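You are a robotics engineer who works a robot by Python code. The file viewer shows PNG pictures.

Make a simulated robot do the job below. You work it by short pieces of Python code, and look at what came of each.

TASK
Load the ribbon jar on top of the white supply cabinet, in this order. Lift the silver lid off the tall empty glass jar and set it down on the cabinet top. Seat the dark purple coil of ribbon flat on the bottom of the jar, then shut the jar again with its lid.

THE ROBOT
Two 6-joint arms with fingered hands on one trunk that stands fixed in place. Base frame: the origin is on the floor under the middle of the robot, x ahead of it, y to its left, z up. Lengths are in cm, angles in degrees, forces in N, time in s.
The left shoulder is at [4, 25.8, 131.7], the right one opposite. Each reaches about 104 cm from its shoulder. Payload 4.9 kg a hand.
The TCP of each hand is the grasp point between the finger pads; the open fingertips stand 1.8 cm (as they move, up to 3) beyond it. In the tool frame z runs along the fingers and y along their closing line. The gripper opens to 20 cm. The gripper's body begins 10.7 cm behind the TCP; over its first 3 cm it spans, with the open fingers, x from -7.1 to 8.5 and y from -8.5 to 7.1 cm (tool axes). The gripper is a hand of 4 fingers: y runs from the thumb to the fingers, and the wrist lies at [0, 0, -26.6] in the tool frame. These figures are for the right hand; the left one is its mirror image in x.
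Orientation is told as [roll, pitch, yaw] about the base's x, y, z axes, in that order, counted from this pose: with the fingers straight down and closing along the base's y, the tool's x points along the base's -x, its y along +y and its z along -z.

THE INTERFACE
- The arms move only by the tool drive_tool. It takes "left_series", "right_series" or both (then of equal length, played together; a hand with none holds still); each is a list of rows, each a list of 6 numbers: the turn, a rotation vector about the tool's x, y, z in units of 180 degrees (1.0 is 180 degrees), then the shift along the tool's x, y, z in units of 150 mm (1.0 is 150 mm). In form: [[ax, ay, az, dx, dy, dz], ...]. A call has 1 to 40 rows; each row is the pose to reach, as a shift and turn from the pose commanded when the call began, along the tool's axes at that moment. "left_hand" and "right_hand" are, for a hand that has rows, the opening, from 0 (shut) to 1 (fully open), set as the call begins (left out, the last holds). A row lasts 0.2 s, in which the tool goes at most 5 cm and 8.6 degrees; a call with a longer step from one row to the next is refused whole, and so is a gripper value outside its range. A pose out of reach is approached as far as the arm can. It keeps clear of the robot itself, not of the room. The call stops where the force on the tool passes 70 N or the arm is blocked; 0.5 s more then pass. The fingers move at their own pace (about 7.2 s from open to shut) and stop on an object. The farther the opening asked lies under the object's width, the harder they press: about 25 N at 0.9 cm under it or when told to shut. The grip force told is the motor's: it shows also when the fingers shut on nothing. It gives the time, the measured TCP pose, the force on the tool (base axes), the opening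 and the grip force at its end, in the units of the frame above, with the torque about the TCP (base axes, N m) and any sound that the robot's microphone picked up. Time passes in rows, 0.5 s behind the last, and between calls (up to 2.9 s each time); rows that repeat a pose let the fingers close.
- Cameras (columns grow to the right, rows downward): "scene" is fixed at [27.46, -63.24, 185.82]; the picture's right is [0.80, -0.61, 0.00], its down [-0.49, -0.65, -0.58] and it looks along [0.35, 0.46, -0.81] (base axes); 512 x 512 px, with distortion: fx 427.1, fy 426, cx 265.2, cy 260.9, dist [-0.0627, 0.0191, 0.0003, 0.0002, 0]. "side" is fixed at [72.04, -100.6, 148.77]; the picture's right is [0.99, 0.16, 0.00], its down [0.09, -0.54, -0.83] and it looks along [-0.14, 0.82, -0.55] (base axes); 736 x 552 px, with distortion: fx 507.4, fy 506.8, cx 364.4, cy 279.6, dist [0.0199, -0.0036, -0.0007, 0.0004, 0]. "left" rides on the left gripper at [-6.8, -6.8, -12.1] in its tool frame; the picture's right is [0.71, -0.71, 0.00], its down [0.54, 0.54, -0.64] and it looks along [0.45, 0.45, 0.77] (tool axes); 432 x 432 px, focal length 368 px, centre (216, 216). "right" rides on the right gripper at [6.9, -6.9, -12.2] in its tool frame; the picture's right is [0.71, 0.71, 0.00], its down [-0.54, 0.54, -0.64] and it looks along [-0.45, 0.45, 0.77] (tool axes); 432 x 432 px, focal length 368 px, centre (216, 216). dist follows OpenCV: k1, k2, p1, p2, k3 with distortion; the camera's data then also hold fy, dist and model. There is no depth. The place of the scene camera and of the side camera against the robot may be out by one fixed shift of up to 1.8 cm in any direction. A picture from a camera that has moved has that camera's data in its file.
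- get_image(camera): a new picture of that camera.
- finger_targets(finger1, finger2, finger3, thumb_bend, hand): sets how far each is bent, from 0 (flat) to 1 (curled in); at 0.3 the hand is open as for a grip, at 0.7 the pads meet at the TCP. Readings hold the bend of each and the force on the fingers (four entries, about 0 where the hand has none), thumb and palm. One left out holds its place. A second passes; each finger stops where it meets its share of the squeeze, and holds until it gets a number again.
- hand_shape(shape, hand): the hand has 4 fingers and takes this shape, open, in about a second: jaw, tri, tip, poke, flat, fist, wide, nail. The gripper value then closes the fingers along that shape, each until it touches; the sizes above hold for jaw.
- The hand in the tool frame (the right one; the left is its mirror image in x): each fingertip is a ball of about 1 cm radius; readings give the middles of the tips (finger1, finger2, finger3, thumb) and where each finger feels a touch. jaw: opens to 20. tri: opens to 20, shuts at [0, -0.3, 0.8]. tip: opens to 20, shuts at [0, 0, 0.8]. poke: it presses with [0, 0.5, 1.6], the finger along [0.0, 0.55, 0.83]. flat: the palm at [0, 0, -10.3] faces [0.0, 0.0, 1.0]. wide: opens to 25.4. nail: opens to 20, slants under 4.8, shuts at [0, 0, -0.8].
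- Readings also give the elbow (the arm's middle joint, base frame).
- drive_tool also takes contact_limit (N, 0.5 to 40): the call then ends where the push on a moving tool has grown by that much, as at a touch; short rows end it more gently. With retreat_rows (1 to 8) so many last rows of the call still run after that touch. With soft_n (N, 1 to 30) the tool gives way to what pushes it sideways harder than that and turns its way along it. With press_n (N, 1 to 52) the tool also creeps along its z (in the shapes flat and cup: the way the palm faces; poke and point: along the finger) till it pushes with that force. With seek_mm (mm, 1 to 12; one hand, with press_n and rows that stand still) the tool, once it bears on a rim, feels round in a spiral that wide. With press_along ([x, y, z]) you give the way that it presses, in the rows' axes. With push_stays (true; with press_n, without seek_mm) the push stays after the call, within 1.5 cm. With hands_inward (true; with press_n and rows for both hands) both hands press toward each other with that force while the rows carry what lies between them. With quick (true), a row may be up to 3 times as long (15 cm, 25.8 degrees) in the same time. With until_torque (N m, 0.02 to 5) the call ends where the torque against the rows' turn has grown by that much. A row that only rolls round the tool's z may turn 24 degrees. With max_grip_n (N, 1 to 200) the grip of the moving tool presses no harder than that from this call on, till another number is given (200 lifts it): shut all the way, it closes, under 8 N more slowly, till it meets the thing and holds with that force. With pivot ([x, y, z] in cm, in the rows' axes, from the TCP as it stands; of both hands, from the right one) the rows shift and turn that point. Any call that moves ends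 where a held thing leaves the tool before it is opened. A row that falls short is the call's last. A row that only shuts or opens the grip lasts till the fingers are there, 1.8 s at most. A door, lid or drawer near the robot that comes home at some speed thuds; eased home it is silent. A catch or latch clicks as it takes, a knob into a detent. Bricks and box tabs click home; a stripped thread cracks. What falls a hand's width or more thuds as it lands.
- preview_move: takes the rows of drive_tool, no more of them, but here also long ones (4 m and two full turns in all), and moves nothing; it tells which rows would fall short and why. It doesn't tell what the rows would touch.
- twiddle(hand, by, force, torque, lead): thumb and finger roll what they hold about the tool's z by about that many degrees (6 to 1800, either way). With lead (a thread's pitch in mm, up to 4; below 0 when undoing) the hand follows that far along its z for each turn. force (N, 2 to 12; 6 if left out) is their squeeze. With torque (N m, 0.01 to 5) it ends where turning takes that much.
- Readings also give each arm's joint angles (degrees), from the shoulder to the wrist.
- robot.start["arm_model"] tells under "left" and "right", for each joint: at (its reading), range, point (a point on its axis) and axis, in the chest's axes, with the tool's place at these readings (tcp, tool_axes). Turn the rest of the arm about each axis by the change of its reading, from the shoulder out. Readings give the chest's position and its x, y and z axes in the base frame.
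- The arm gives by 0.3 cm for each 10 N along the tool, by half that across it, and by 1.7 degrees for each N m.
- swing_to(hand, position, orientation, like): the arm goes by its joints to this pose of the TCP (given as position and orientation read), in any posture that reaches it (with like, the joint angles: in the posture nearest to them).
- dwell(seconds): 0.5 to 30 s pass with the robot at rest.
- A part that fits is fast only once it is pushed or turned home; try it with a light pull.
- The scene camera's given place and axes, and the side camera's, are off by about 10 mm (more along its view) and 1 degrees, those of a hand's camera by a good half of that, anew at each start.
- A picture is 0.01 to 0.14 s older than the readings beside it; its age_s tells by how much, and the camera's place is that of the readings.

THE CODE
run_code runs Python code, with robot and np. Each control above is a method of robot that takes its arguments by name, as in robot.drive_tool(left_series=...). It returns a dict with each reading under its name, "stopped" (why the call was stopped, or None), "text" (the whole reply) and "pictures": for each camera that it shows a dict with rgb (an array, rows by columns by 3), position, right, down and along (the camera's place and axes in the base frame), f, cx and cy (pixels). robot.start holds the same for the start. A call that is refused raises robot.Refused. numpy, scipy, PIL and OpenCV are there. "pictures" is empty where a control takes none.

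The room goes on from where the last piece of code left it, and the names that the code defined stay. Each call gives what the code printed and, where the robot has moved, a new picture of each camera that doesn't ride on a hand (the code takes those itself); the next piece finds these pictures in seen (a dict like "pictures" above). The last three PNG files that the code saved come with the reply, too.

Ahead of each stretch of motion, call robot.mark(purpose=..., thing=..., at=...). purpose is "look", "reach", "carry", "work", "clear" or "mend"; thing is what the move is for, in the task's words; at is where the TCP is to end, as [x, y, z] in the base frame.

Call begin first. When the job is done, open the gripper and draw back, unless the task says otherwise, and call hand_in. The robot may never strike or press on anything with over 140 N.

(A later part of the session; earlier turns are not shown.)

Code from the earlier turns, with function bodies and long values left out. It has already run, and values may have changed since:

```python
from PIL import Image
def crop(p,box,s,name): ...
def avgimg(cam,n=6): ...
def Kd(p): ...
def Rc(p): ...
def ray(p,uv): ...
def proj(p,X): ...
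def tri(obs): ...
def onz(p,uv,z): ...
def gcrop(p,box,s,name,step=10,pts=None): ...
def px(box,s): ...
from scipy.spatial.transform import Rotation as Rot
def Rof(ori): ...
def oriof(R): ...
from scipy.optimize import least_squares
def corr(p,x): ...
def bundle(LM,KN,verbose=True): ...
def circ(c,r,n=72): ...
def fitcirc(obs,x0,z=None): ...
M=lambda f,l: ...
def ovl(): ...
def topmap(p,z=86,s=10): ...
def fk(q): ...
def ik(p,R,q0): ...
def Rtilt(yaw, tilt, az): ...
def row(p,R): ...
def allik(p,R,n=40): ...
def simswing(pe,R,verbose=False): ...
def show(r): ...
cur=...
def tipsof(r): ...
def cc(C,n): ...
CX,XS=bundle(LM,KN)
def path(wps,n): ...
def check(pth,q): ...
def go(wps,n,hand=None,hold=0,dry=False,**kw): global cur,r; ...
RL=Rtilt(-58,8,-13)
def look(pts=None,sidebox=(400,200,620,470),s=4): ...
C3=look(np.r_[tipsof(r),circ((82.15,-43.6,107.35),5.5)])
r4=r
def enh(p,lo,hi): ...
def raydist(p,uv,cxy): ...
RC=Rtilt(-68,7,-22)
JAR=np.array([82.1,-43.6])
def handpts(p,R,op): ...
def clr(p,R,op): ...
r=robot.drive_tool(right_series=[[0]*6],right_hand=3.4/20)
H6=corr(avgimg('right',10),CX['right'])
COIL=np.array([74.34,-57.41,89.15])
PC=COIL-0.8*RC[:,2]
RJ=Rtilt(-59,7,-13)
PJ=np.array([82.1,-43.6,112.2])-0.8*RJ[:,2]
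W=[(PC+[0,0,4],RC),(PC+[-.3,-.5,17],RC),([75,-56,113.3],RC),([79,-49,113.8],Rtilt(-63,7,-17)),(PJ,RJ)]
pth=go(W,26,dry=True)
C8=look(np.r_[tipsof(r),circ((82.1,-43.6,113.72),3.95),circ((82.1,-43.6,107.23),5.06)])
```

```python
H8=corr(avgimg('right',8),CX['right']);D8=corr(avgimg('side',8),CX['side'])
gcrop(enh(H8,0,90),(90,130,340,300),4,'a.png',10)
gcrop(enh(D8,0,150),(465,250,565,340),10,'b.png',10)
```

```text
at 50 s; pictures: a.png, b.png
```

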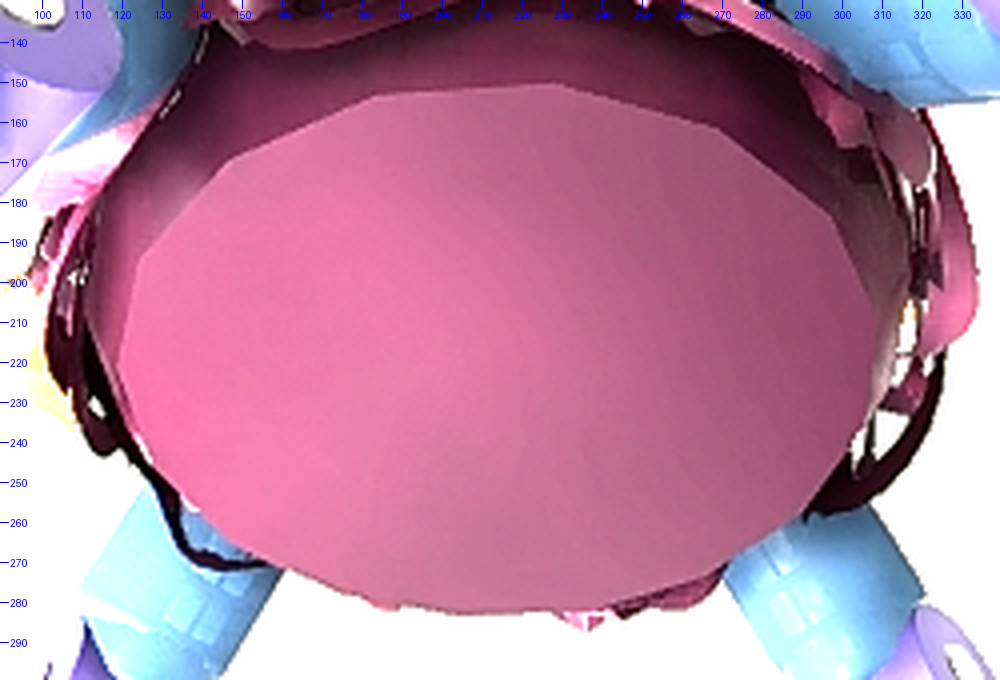

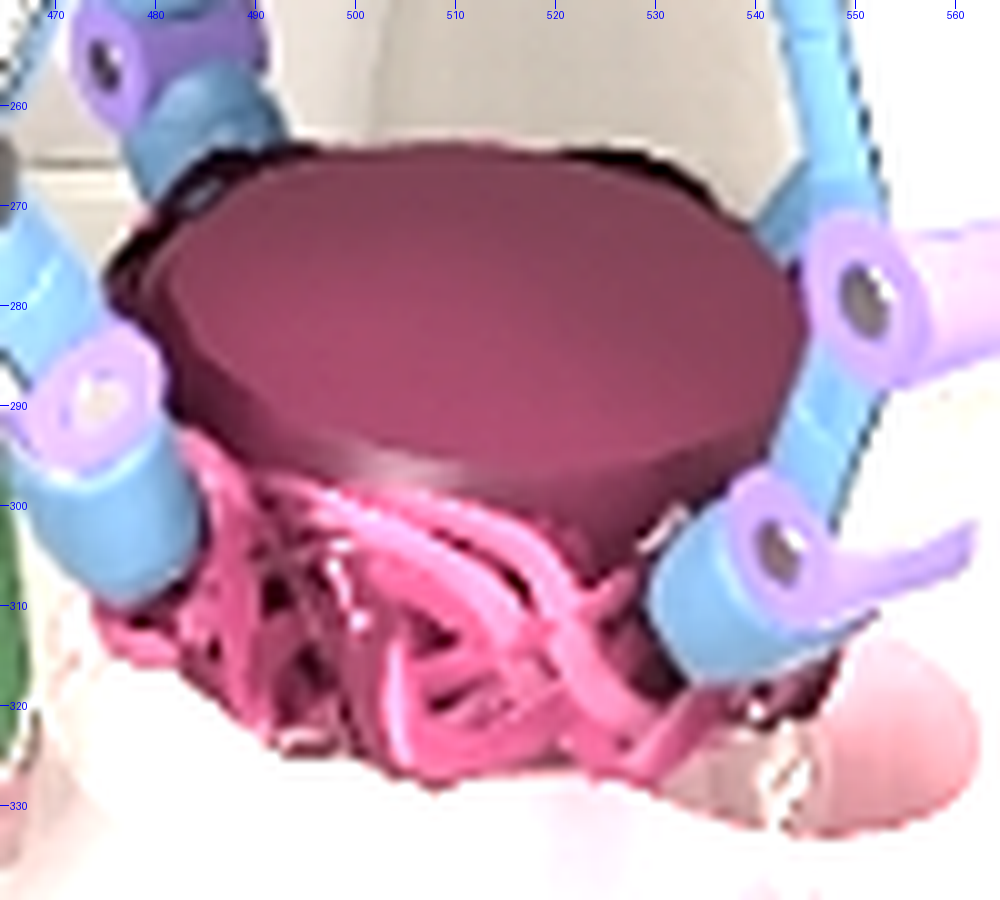

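```python
def fitpoly(p,verts,edge,x0,N,rad=None,extra=[]):
    def res(x):
        R=Rot.from_rotvec([x[3],x[4],0]).as_matrix(); rr=rad or x[6]
        t=x[5]-np.arange(len(verts))*2*np.pi/N
        V=x[:3]+np.c_[rr*np.cos(t),rr*np.sin(t),0*t]@R.T
        o=list((proj(p,V)-verts).ravel())
        for pp,uvs,w in [(p,edge,20)]+extra:
            for uv in uvs:
                oo,v=ray(pp,uv);n=R[:,2];X=oo+v*((x[:3]-oo)@n)/(v@n); l=R.T@(X-x[:3]); an=(np.arctan2(l[1],l[0])-x[5])%(2*np.pi/N)-np.pi/N
                o.append(w*(np.hypot(l[0],l[1])*np.cos(an)-rr*np.cos(np.pi/N)))
        o.append((x[6]-rad) if rad else 50*(x[2]-90.67))
        return o
    s=least_squares(res,x0); x=s.x; n=Rot.from_rotvec([x[3],x[4],0]).as_matrix()[:,2]
    print(N,x[:3].round(2),'tilt',np.degrees(x[3:5]).round(1),'r',x[6].round(2),'rms',np.sqrt(np.mean(np.square(s.fun))).round(2),'bottom',(x[:3]-4.67*n).round(2)); return x,n
a=px((120,40),5)
for N in(14,15,16):
    fitpoly(H6,np.array(M(a,[(134,615),(175,501),(278,405),(424,346),(597,345),(747,402),(847,499),(884,612)])),M(a,[(300,865),(500,910),(650,905),(780,825),(165,750)]),[74.3,-57.4,90.7,0,0,np.radians(248),4],N)
a=px((90,130),4);b=px((465,250),10)
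V8=np.array(M(a,[(117,365),(139,261),(231,160),(376,95),(556,82),(718,129),(830,215),(880,322)]));E8=M(a,[(320,585),(500,613),(640,597),(780,532),(830,475),(210,522)])
x8,n8=fitpoly(H8,V8,E8,[82,-43.6,113.7,0,0,np.radians(260),4],14,4.0)
x8,n8=fitpoly(H8,V8,E8,[82,-43.6,113.7,0,0,np.radians(260),4],14,4.0,[(D8,M(b,[(166,290),(180,235),(260,175),(450,142),(600,170),(740,225),(700,445),(540,472),(280,412),(200,350)]),8)])
```

```text
14 [ 74.14 -57.39  90.67] tilt [-1.6 -6.6] r 3.8 rms 3.82 bottom [ 74.67 -57.52  86.03]
15 [ 74.25 -57.42  90.67] tilt [-0.2 -2.9] r 3.89 rms 1.91 bottom [ 74.49 -57.44  86.01]
16 [ 74.37 -57.47  90.67] tilt [ 0.6 -0.8] r 3.97 rms 0.99 bottom [ 74.43 -57.42  86.  ]
14 [ 82.25 -43.61 113.13] tilt [-1.2 -7.8] r 4.0 rms 4.15 bottom [ 82.89 -43.71 108.5 ]
14 [ 81.88 -43.5  113.49] tilt [-0.6 -5.3] r 4.0 rms 3.91 bottom [ 82.31 -43.55 108.84]
at 50 s; pictures: none, as the robot has not moved
```

```python
x8,n8=fitpoly(H8,V8,E8,[82,-43.6,113.7,0,0,np.radians(260),4],16,3.98)
x8,n8=fitpoly(H8,V8,E8,[82,-43.6,113.7,0,0,np.radians(260),4],16,3.98,[(D8,M(b,[(166,290),(180,235),(260,175),(450,142),(600,170),(740,225),(700,445),(540,472),(280,412),(200,350)]),8)])
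print(tipsof(r).mean(0),fk(r['right_joint angles'])[0],fk(r4['right_joint angles'])[0],r4['right_position'])
```

```text
16 [ 81.89 -43.51 113.69] tilt [-0.7 -3. ] r 3.98 rms 0.44 bottom [ 82.13 -43.56 109.02]
16 [ 81.89 -43.51 113.68] tilt [-0.8 -3. ] r 3.98 rms 0.56 bottom [ 82.13 -43.58 109.02]
[ 81.85726182 -43.65996293 112.28057612] [ 81.8267663  -43.62723407 113.20514681] [ 82.09106674 -43.56153286 113.44869793] [81.99, -43.56, 113.3]
at 50 s; pictures: none, as the robot has not moved
```

```python
RJ2=Rtilt(-59,6,-13); PJ2=np.array([82.1,-43.6,109.15])-0.8*RJ2[:,2]
print(ik(PJ2,RJ2,r['right_joint angles']))
robot.mark(purpose='carry',thing='dark purple coil of ribbon',at=PJ2.tolist())
go([(PJ2,RJ2)],9,contact_limit=2.0)
print(tipsof(r).round(2),tipsof(r).mean(0))
C9=look(np.r_[circ((82.1,-43.6,110.6),3.95),circ((82.1,-43.6,107.23),5.06)]);r9=r
gcrop(enh(cc(C9,'right'),0,90),(90,130,340,300),4,'c.png',10)
```

```text
(array([  87.3,   12.9,    0. ,   11.8,   38.2, -114. ,   -6.2]), 0.0)
{'stopped': None, 't': 52.1, 'right_position': [81.74, -43.67, 110.08], 'right_orientation': [4.9, -4.5, -59.3], 'right_force': [0.7, 0.1, 0.1], 'right_torque': [0.02, -0.03, -0.01], 'right_opening': 8.41, 'right_grasp_force': 8.8, 'right_shape': 'jaw', 'right_bend': [0.53, 0.53, 0.54, 0.53], 'right_finger forces': [6.7, 6.5, 5.8, 0.1, 7.6, 0.0], 'right_fingertips': [[5.24, -0.01, 0.79], [0.03, 5.08, 0.75], [-5.07, 0.01, 0.81], [-0.01, -5.14, 0.77]], 'right_touch': [[4.41, -0.12, 0.84], [0.04, 4.43, 0.81], [-4.37, 0.13, 0.78], [0.0, -4.42, 0.78]], 'right_joint angles': [81.8, 13.2, 0.0, 22.4, 43.4, -120.9, -2.0], 'right_elbow': [40.4, -34.5, 129.56]}
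["right joints allow a turn about the tool's z of: [180.0, -170.0]"]
[[ 79.15 -39.2  108.88]
 [ 86.14 -41.05 109.77]
 [ 84.42 -48.03 109.67]
 [ 77.45 -46.34 108.88]] [ 81.79144254 -43.6554135  109.30024225]
at 52 s; pictures: scene, side, a.png, b.png, c.png
```

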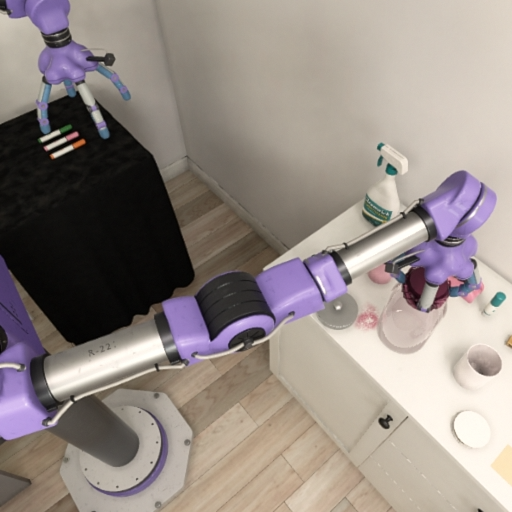

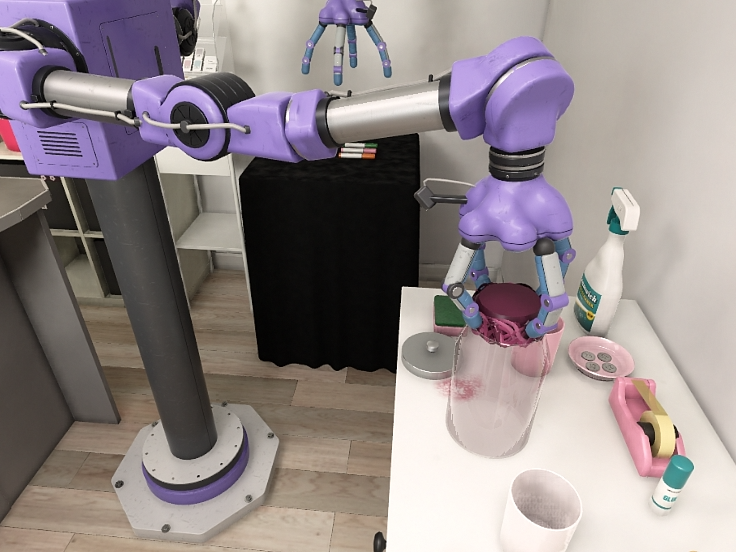

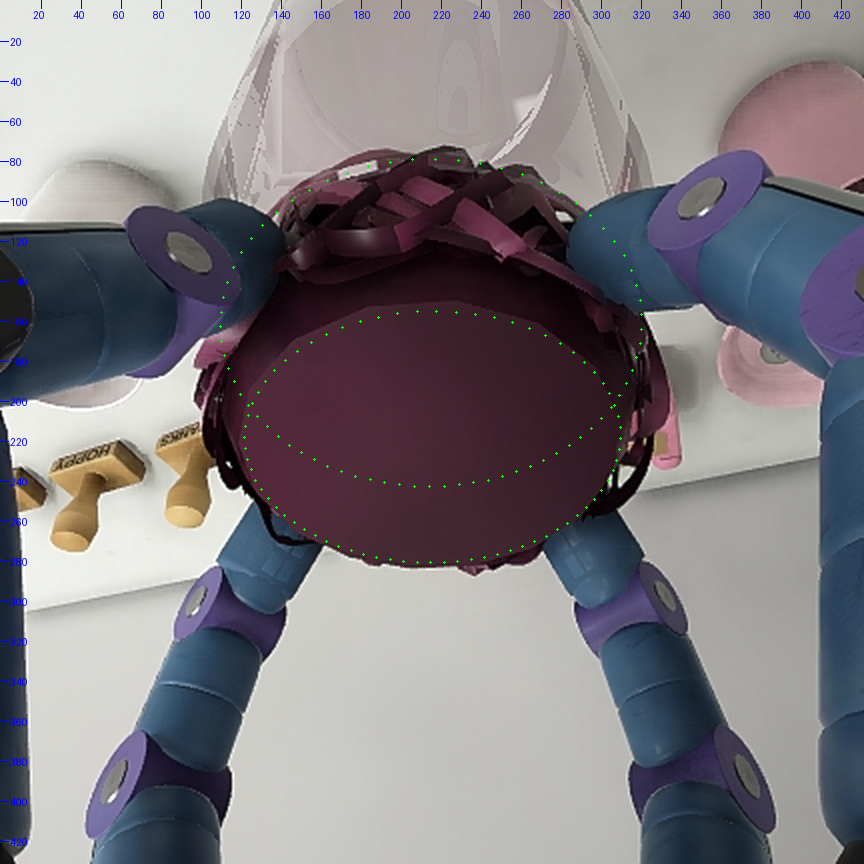

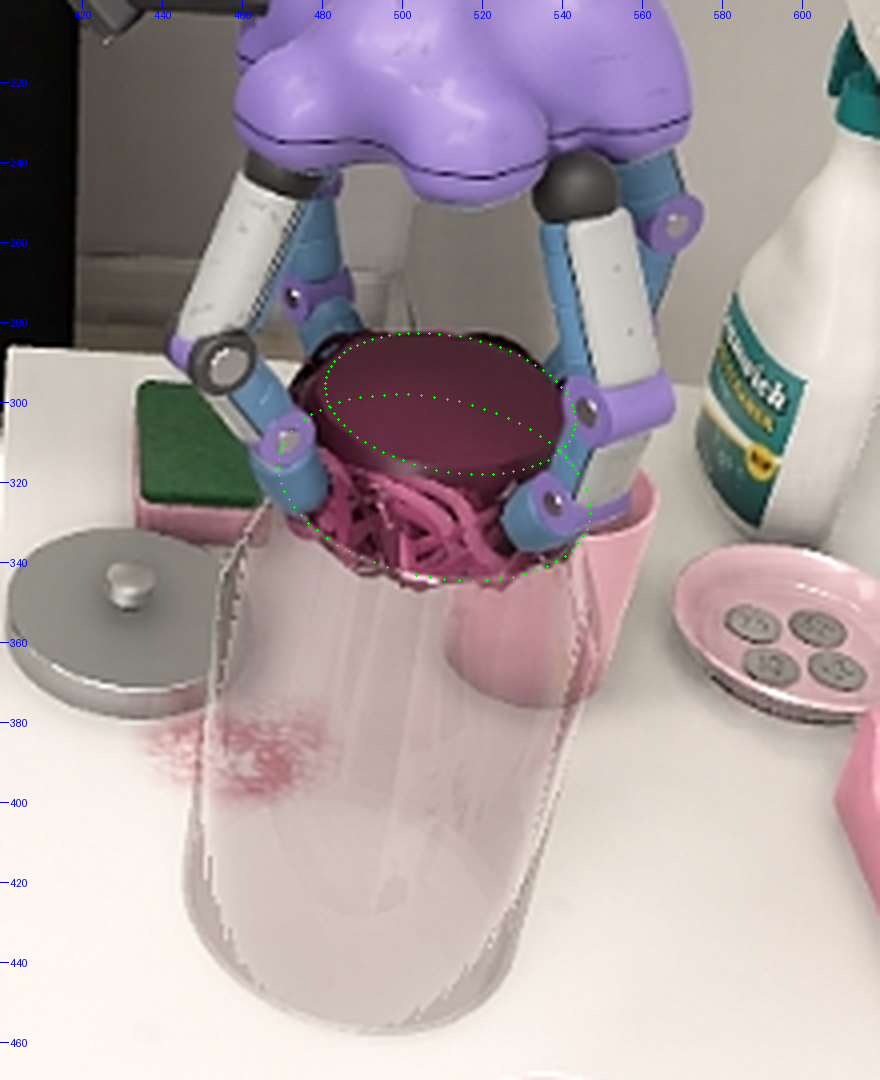

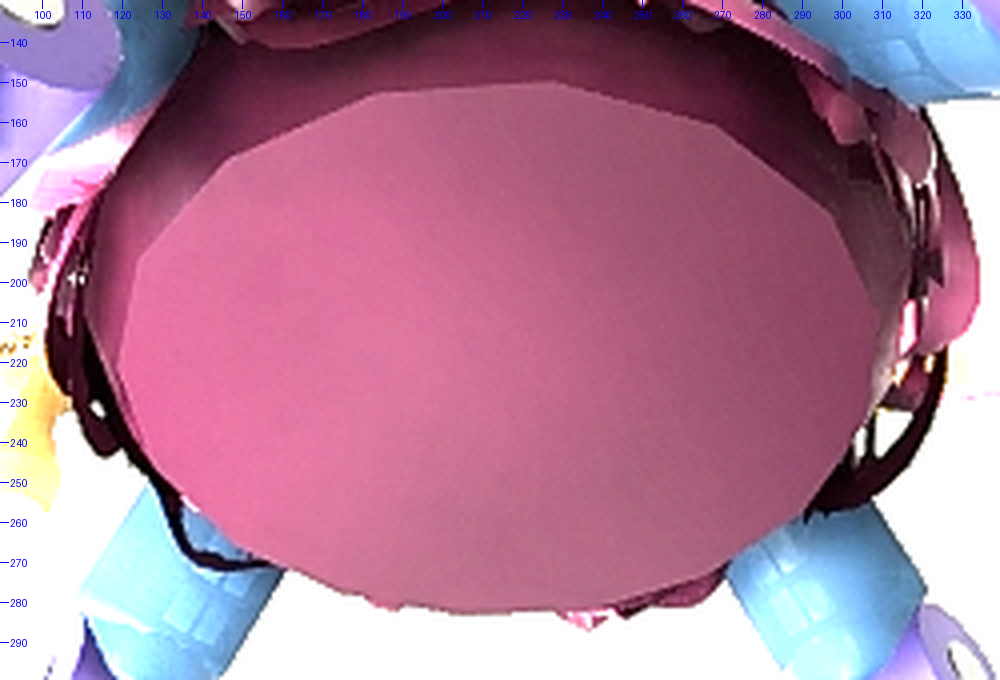

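```python
RJ3=Rtilt(-59,7,-13); PJ3=np.array([82.02,-43.62,109.1])-0.8*RJ3[:,2]
robot.mark(purpose='carry',thing='dark purple coil of ribbon',at=PJ3.tolist())
go([(PJ3,RJ3)],2,contact_limit=2.0)
m=tipsof(r).mean(0);print(m)
if not r['stopped'] and np.hypot(m[0]-81.95,m[1]+43.68)<.17:
    robot.mark(purpose='clear',thing='dark purple coil of ribbon',at=PJ3.tolist())
    r=robot.drive_tool(right_series=[[0]*6],right_hand=10.4/20);show(r)
C10=look(np.r_[circ((82.1,-43.6,91.2),3.95),circ((82.1,-43.6,107.23),5.06)]);r10=r
```

```text
{'stopped': None, 't': 52.9, 'right_position': [81.66, -43.68, 110.03], 'right_orientation': [5.0, -4.9, -59.3], 'right_force': [0.3, 0.3, -0.6], 'right_torque': [0.01, -0.03, 0.02], 'right_opening': 8.41, 'right_grasp_force': 7.8, 'right_shape': 'jaw', 'right_bend': [0.53, 0.53, 0.53, 0.53], 'right_finger forces': [6.0, 6.3, 6.2, 0.0, 8.1, 0.0], 'right_fingertips': [[5.24, -0.01, 0.79], [0.03, 5.08, 0.75], [-5.07, 0.01, 0.81], [-0.01, -5.14, 0.77]], 'right_touch': [[4.35, -0.07, 0.76], [-0.05, 4.42, 0.85], [-4.38, 0.01, 0.69], [0.02, -4.35, 0.78]], 'right_joint angles': [79.6, 13.3, 0.0, 26.5, 45.0, -123.1, -0.6], 'right_elbow': [40.16, -34.55, 128.64]}
["right joints allow a turn about the tool's z of: [170.0, -170.0]"]
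[ 81.71538576 -43.66939368 109.25044809]
at 53 s; pictures: scene, side, a.png, b.png
```

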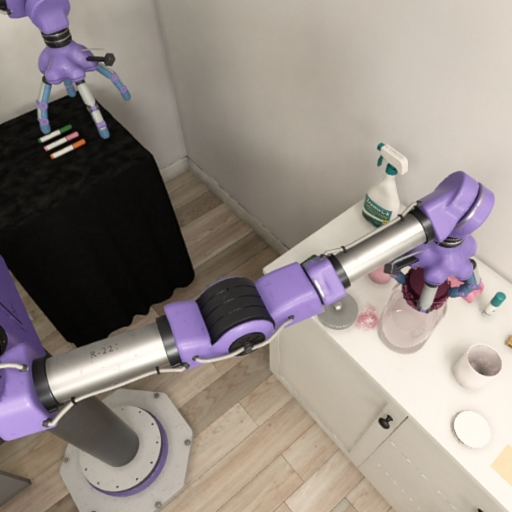

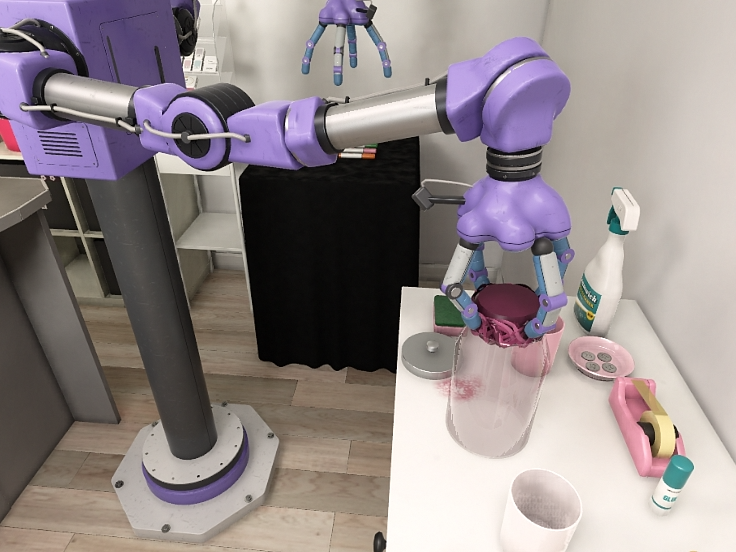

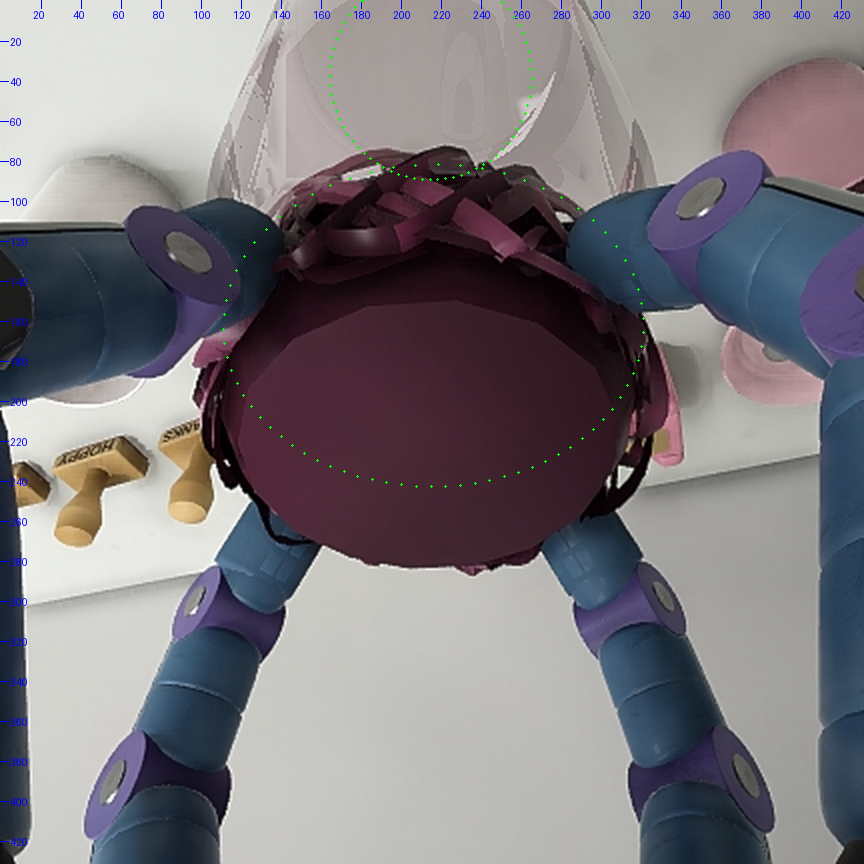

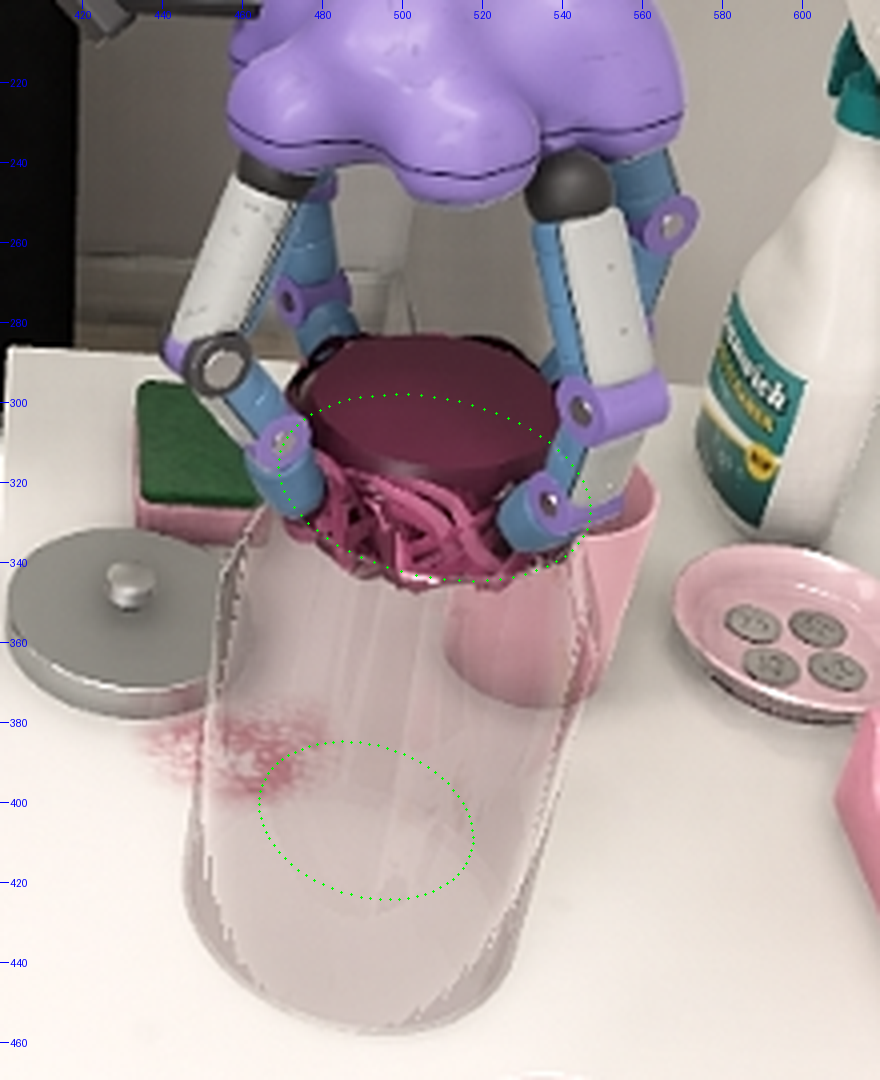

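```python
PJ4=PJ3+[0.27,0,-0.1]
robot.mark(purpose='carry',thing='dark purple coil of ribbon',at=(np.array(r['right_position'])+[0.27,0,-0.1]).tolist())
go([(PJ4,RJ3)],2,contact_limit=2.0)
m=tipsof(r).mean(0);print(m)
if not r['stopped'] and np.hypot(m[0]-81.95,m[1]+43.68)<.19:
    robot.mark(purpose='clear',thing='dark purple coil of ribbon',at=r['right_position'])
    r=robot.drive_tool(right_series=[[0]*6],right_hand=10.4/20);show(r)
C10=look(np.r_[circ((82.1,-43.6,91.2),3.95),circ((82.1,-43.6,107.23),5.06)]);r10=r
```

```text
{'stopped': None, 't': 53.7, 'right_position': [81.92, -43.68, 109.82], 'right_orientation': [5.0, -4.8, -59.3], 'right_force': [0.6, -0.1, -0.2], 'right_torque': [-0.01, 0.03, -0.01], 'right_opening': 8.41, 'right_grasp_force': 7.6, 'right_shape': 'jaw', 'right_bend': [0.53, 0.53, 0.53, 0.53], 'right_finger forces': [5.9, 6.5, 6.3, 0.1, 8.2, 0.1], 'right_fingertips': [[5.24, -0.01, 0.79], [0.03, 5.08, 0.75], [-5.07, 0.01, 0.81], [-0.01, -5.16, 0.76]], 'right_touch': [[4.41, -0.08, 0.84], [0.07, 4.34, 0.78], [-4.42, -0.05, 0.71], [0.03, -4.41, 0.85]], 'right_joint angles': [81.5, 13.1, 0.0, 22.8, 42.9, -120.3, -2.4], 'right_elbow': [40.26, -34.36, 129.48]}
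["right joints allow a turn about the tool's z of: [170.0, -170.0]"]
[ 81.97013308 -43.67073016 109.04246335]
{'stopped': None, 't': 54.6, 'right_position': [81.91, -43.68, 109.8], 'right_orientation': [5.0, -4.9, -59.3], 'right_force': [0.1, -0.2, 0.0], 'right_mean force': [-0.2, -0.05, 0.14], 'right_torque': [0.0, -0.02, 0.01], 'right_opening': 10.37, 'right_grasp_force': 0.1, 'right_shape': 'jaw', 'right_bend': [0.49, 0.49, 0.49, 0.49], 'right_finger forces': [0.0, 0.0, 0.0, 0.0, 0.1, 0.0], 'right_fingertips': [[6.31, -0.03, 0.83], [-0.04, 6.23, 0.85], [-6.23, -0.01, 0.82], [-0.05, -6.24, 0.72]], 'right_joint angles': [81.3, 13.1, 0.0, 23.0, 43.0, -120.4, -2.3], 'right_elbow': [40.36, -34.24, 129.6]}
["right joints allow a turn about the tool's z of: [170.0, -170.0]", 'heard: thud']
at 55 s; pictures: scene, side, a.png, b.png
```

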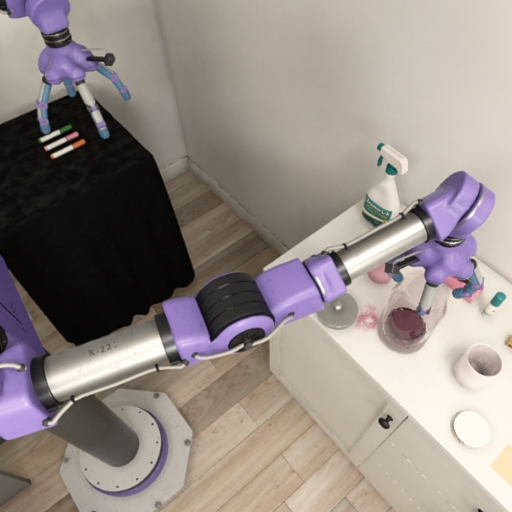

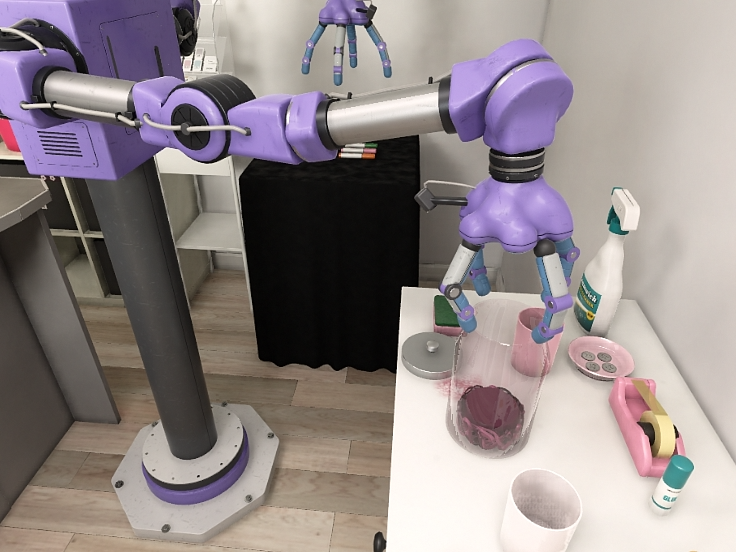

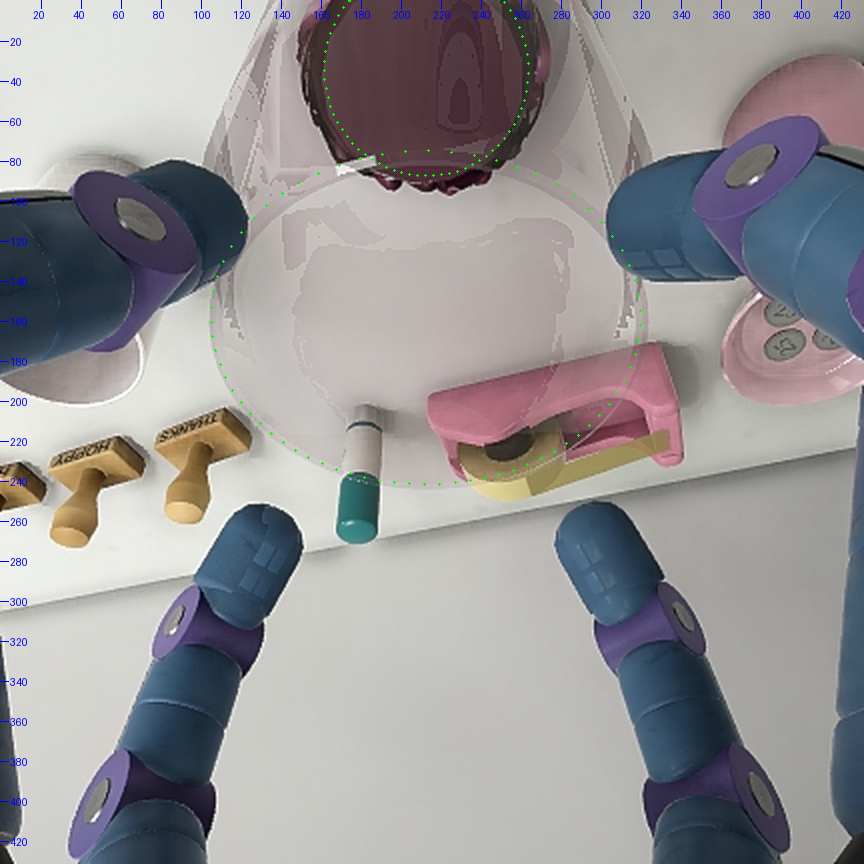

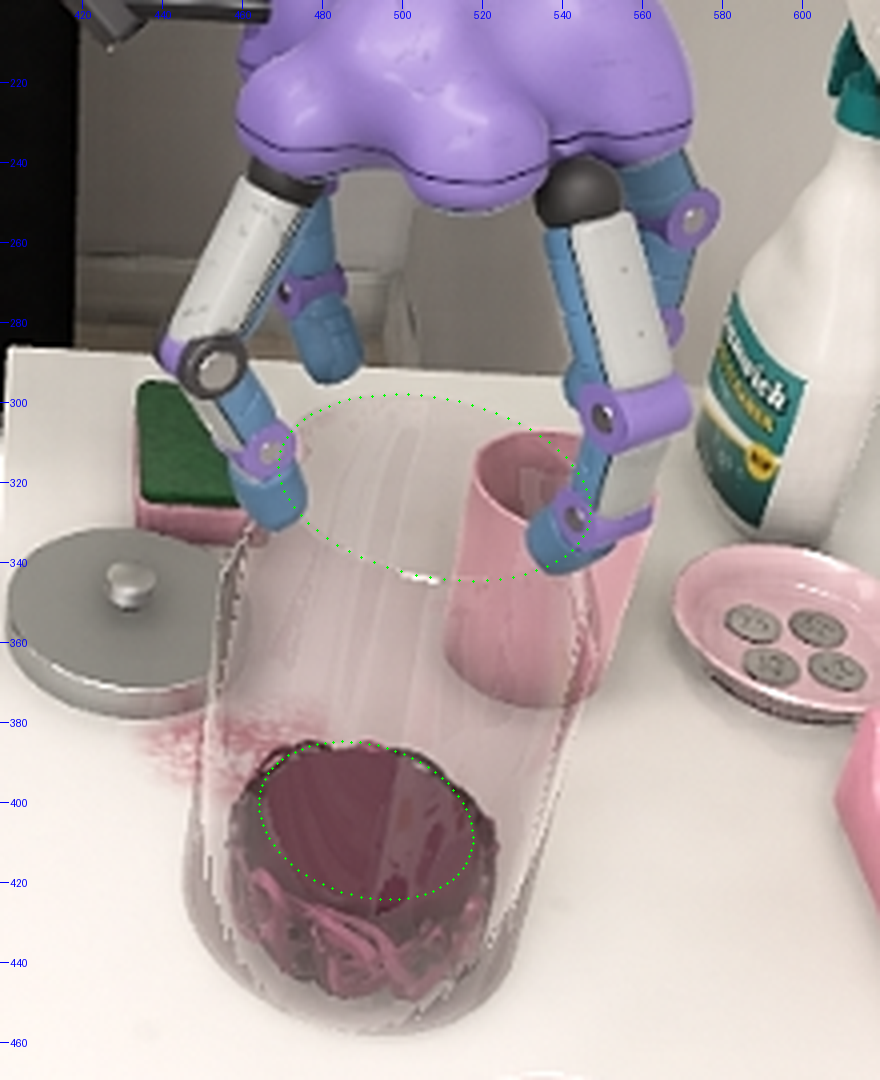

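```python
cur['p']=cur['p']+[-.15,-.12,.05]
PG=np.array([73.06,-28.92,89.85])
W=[([81.9,-43.2,112.5],RL),([82,-35,113.0],RL),([81.5,-28,109],RL),([77.5,-28,100],RL),([73.5,-28.8,94.5],RL),(PG+[0,0,2.0],RL)]
pth=path(W,24);check(pth,r['right_joint angles'])
print([clr(p,R,max(4,10.4-i*.2*2.8))[::2] for i,(p,R) in enumerate(pth)])
robot.mark(purpose='reach',thing='silver lid',at=PG.tolist())
go(W,24,hand=4/20)
k=PG+0.8*RL[:,2]
C11=look(np.r_[tipsof(r),circ((k[0],k[1],87.62),5.5),circ((k[0],k[1],89.27),1.1,20)],sidebox=(370,230,590,470));r11=r
```

```text
ik err 0.0 min [  42.     1.1    0.    22.1   42.7 -137.    -2.7] max [  81.9   13.2    0.    70.5   51.6 -120.    18.4]
[[-0.1, 15.7], [0.6, 16.3], [1.5, 17.1], [2.3, 17.8], [2.6, 17.7], [2.7, 17.3], [2.9, 16.6], [3.0, 16.0], [3.2, 15.6], [3.6, 14.5], [4.5, 13.1], [4.8, 11.6], [3.9, 10.0], [2.6, 8.3], [2.0, 7.0], [2.1, 6.5], [2.2, 6.9], [2.4, 7.4], [2.6, 7.8], [2.8, 7.8], [2.8, 7.7], [2.9, 7.7], [2.9, 7.7], [2.9, 7.7]]
{'stopped': None, 't': 59.8, 'right_position': [72.93, -28.92, 91.65], 'right_orientation': [6.0, -5.8, -58.4], 'right_force': [0.4, 0.1, -0.2], 'right_torque': [0.01, 0.02, -0.02], 'right_opening': 3.9, 'right_grasp_force': 0.2, 'right_shape': 'jaw', 'right_bend': [0.62, 0.62, 0.62, 0.62], 'right_finger forces': [0.0, 0.1, 0.0, 0.0, 0.1, 0.1], 'right_fingertips': [[2.98, 0.0, 0.84], [0.03, 2.95, 0.91], [-3.03, 0.04, 0.76], [-0.02, -2.99, 0.81]], 'right_joint angles': [41.8, 2.4, 0.0, 70.3, 48.0, -131.1, 14.4], 'right_elbow': [31.33, -27.39, 106.1]}
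["right joints allow a turn about the tool's z of: [150.0, -180.0]"]
at 60 s; pictures: scene, side, a.png, b.png
```

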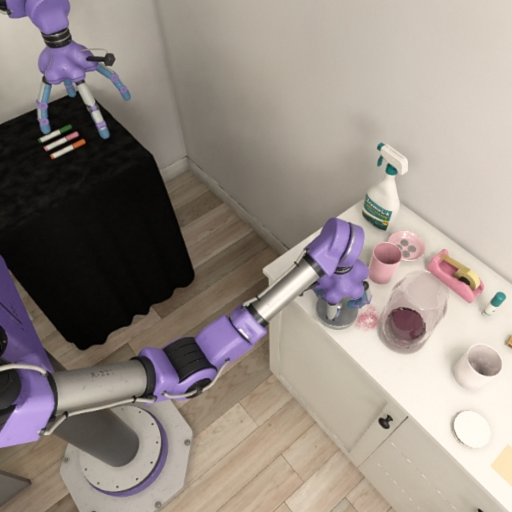

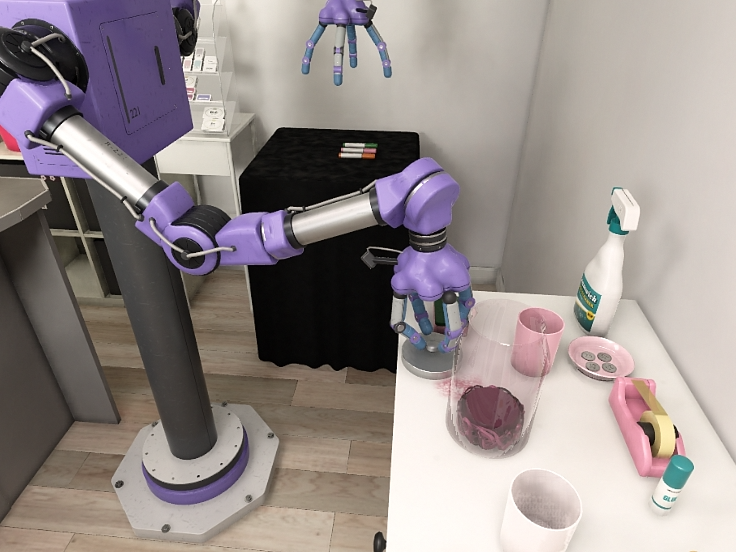

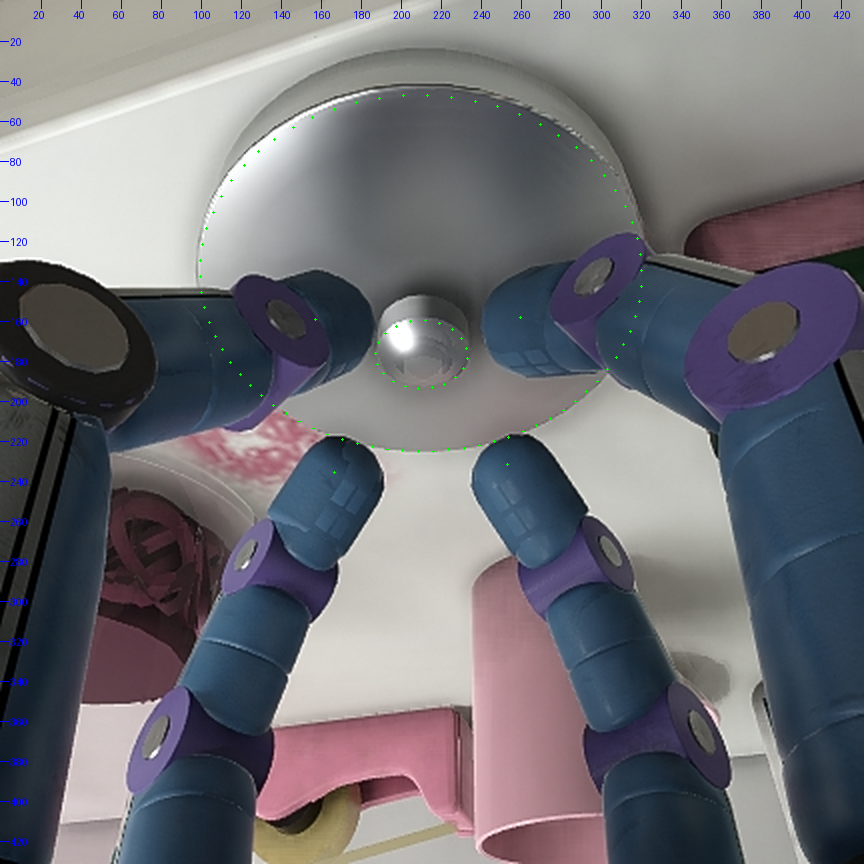

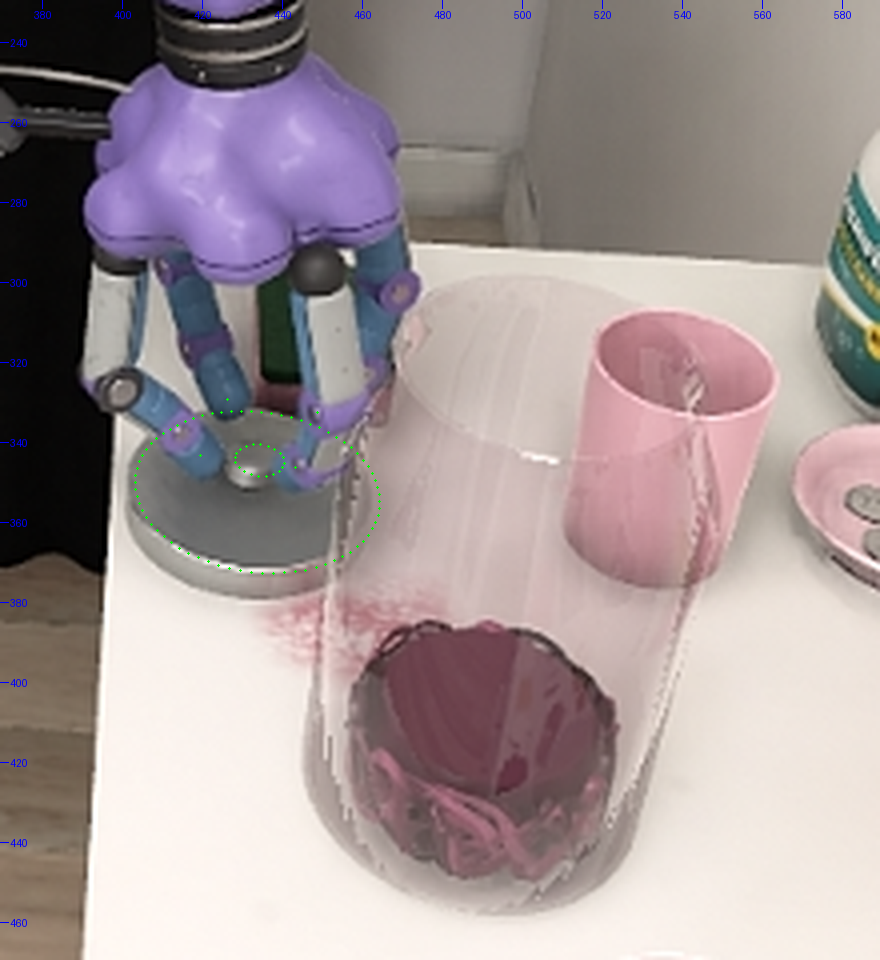

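```python
p=PG+[0,0,0.17]
robot.mark(purpose='reach',thing='silver lid',at=PG.tolist())
go([(p,RL)],5,hand=3.3/20,contact_limit=4)
go([(cur['p'],cur['R'])],1,hand=0.0,max_grip_n=16)
C12=look(None,sidebox=(370,230,590,470));r12=r
Image.fromarray(((C12['right']['rgb'].astype(int)+C3['right']['rgb'])//2).astype(np.uint8)).resize((864,864),Image.LANCZOS).save('c.png')
```

```text
{'stopped': None, 't': 61.4, 'right_position': [73.18, -28.89, 90.13], 'right_orientation': [5.9, -5.8, -58.4], 'right_force': [-0.8, -1.1, 1.0], 'right_torque': [-0.02, 0.09, 0.03], 'right_opening': 3.2, 'right_grasp_force': 0.1, 'right_shape': 'jaw', 'right_bend': [0.63, 0.64, 0.63, 0.64], 'right_finger forces': [0.0, 0.1, 0.1, 0.0, 1.4, 0.0], 'right_fingertips': [[2.59, -0.05, 0.85], [0.07, 2.56, 0.76], [-2.59, 0.03, 0.89], [0.02, -2.51, 0.81]], 'right_touch': [None, None, None, [0.6, -2.73, 1.84]], 'right_joint angles': [41.0, 2.4, 0.0, 69.2, 45.8, -127.8, 12.4], 'right_elbow': [31.01, -27.35, 105.71]}
["right joints allow a turn about the tool's z of: [160.0, -180.0]"]
{'stopped': None, 't': 62.5, 'right_position': [73.15, -28.87, 89.96], 'right_orientation': [5.9, -5.7, -58.4], 'right_force': [-0.6, -0.6, -0.4], 'right_mean force': [-0.4, -0.06, 1.08], 'right_torque': [-0.01, 0.03, -0.03], 'right_opening': 1.96, 'right_grasp_force': 11.1, 'right_shape': 'jaw', 'right_bend': [0.67, 0.68, 0.67, 0.65], 'right_finger forces': [9.9, 8.4, 9.1, 0.0, 9.3, 0.1], 'right_fingertips': [[1.75, 0.02, 0.69], [-0.08, 1.6, 0.71], [-1.85, -0.03, 0.83], [-0.01, -1.99, 0.77]], 'right_touch': [[1.1, 0.06, 0.87], [0.03, 0.83, 0.71], [-1.09, -0.03, 0.71], [0.01, -1.29, 0.94]], 'right_joint angles': [41.0, 2.4, 0.0, 69.1, 45.8, -127.8, 12.3], 'right_elbow': [31.01, -27.35, 105.71]}
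["right joints allow a turn about the tool's z of: [160.0, -180.0]"]
at 63 s; pictures: scene, side, a.png, b.png, c.png
```

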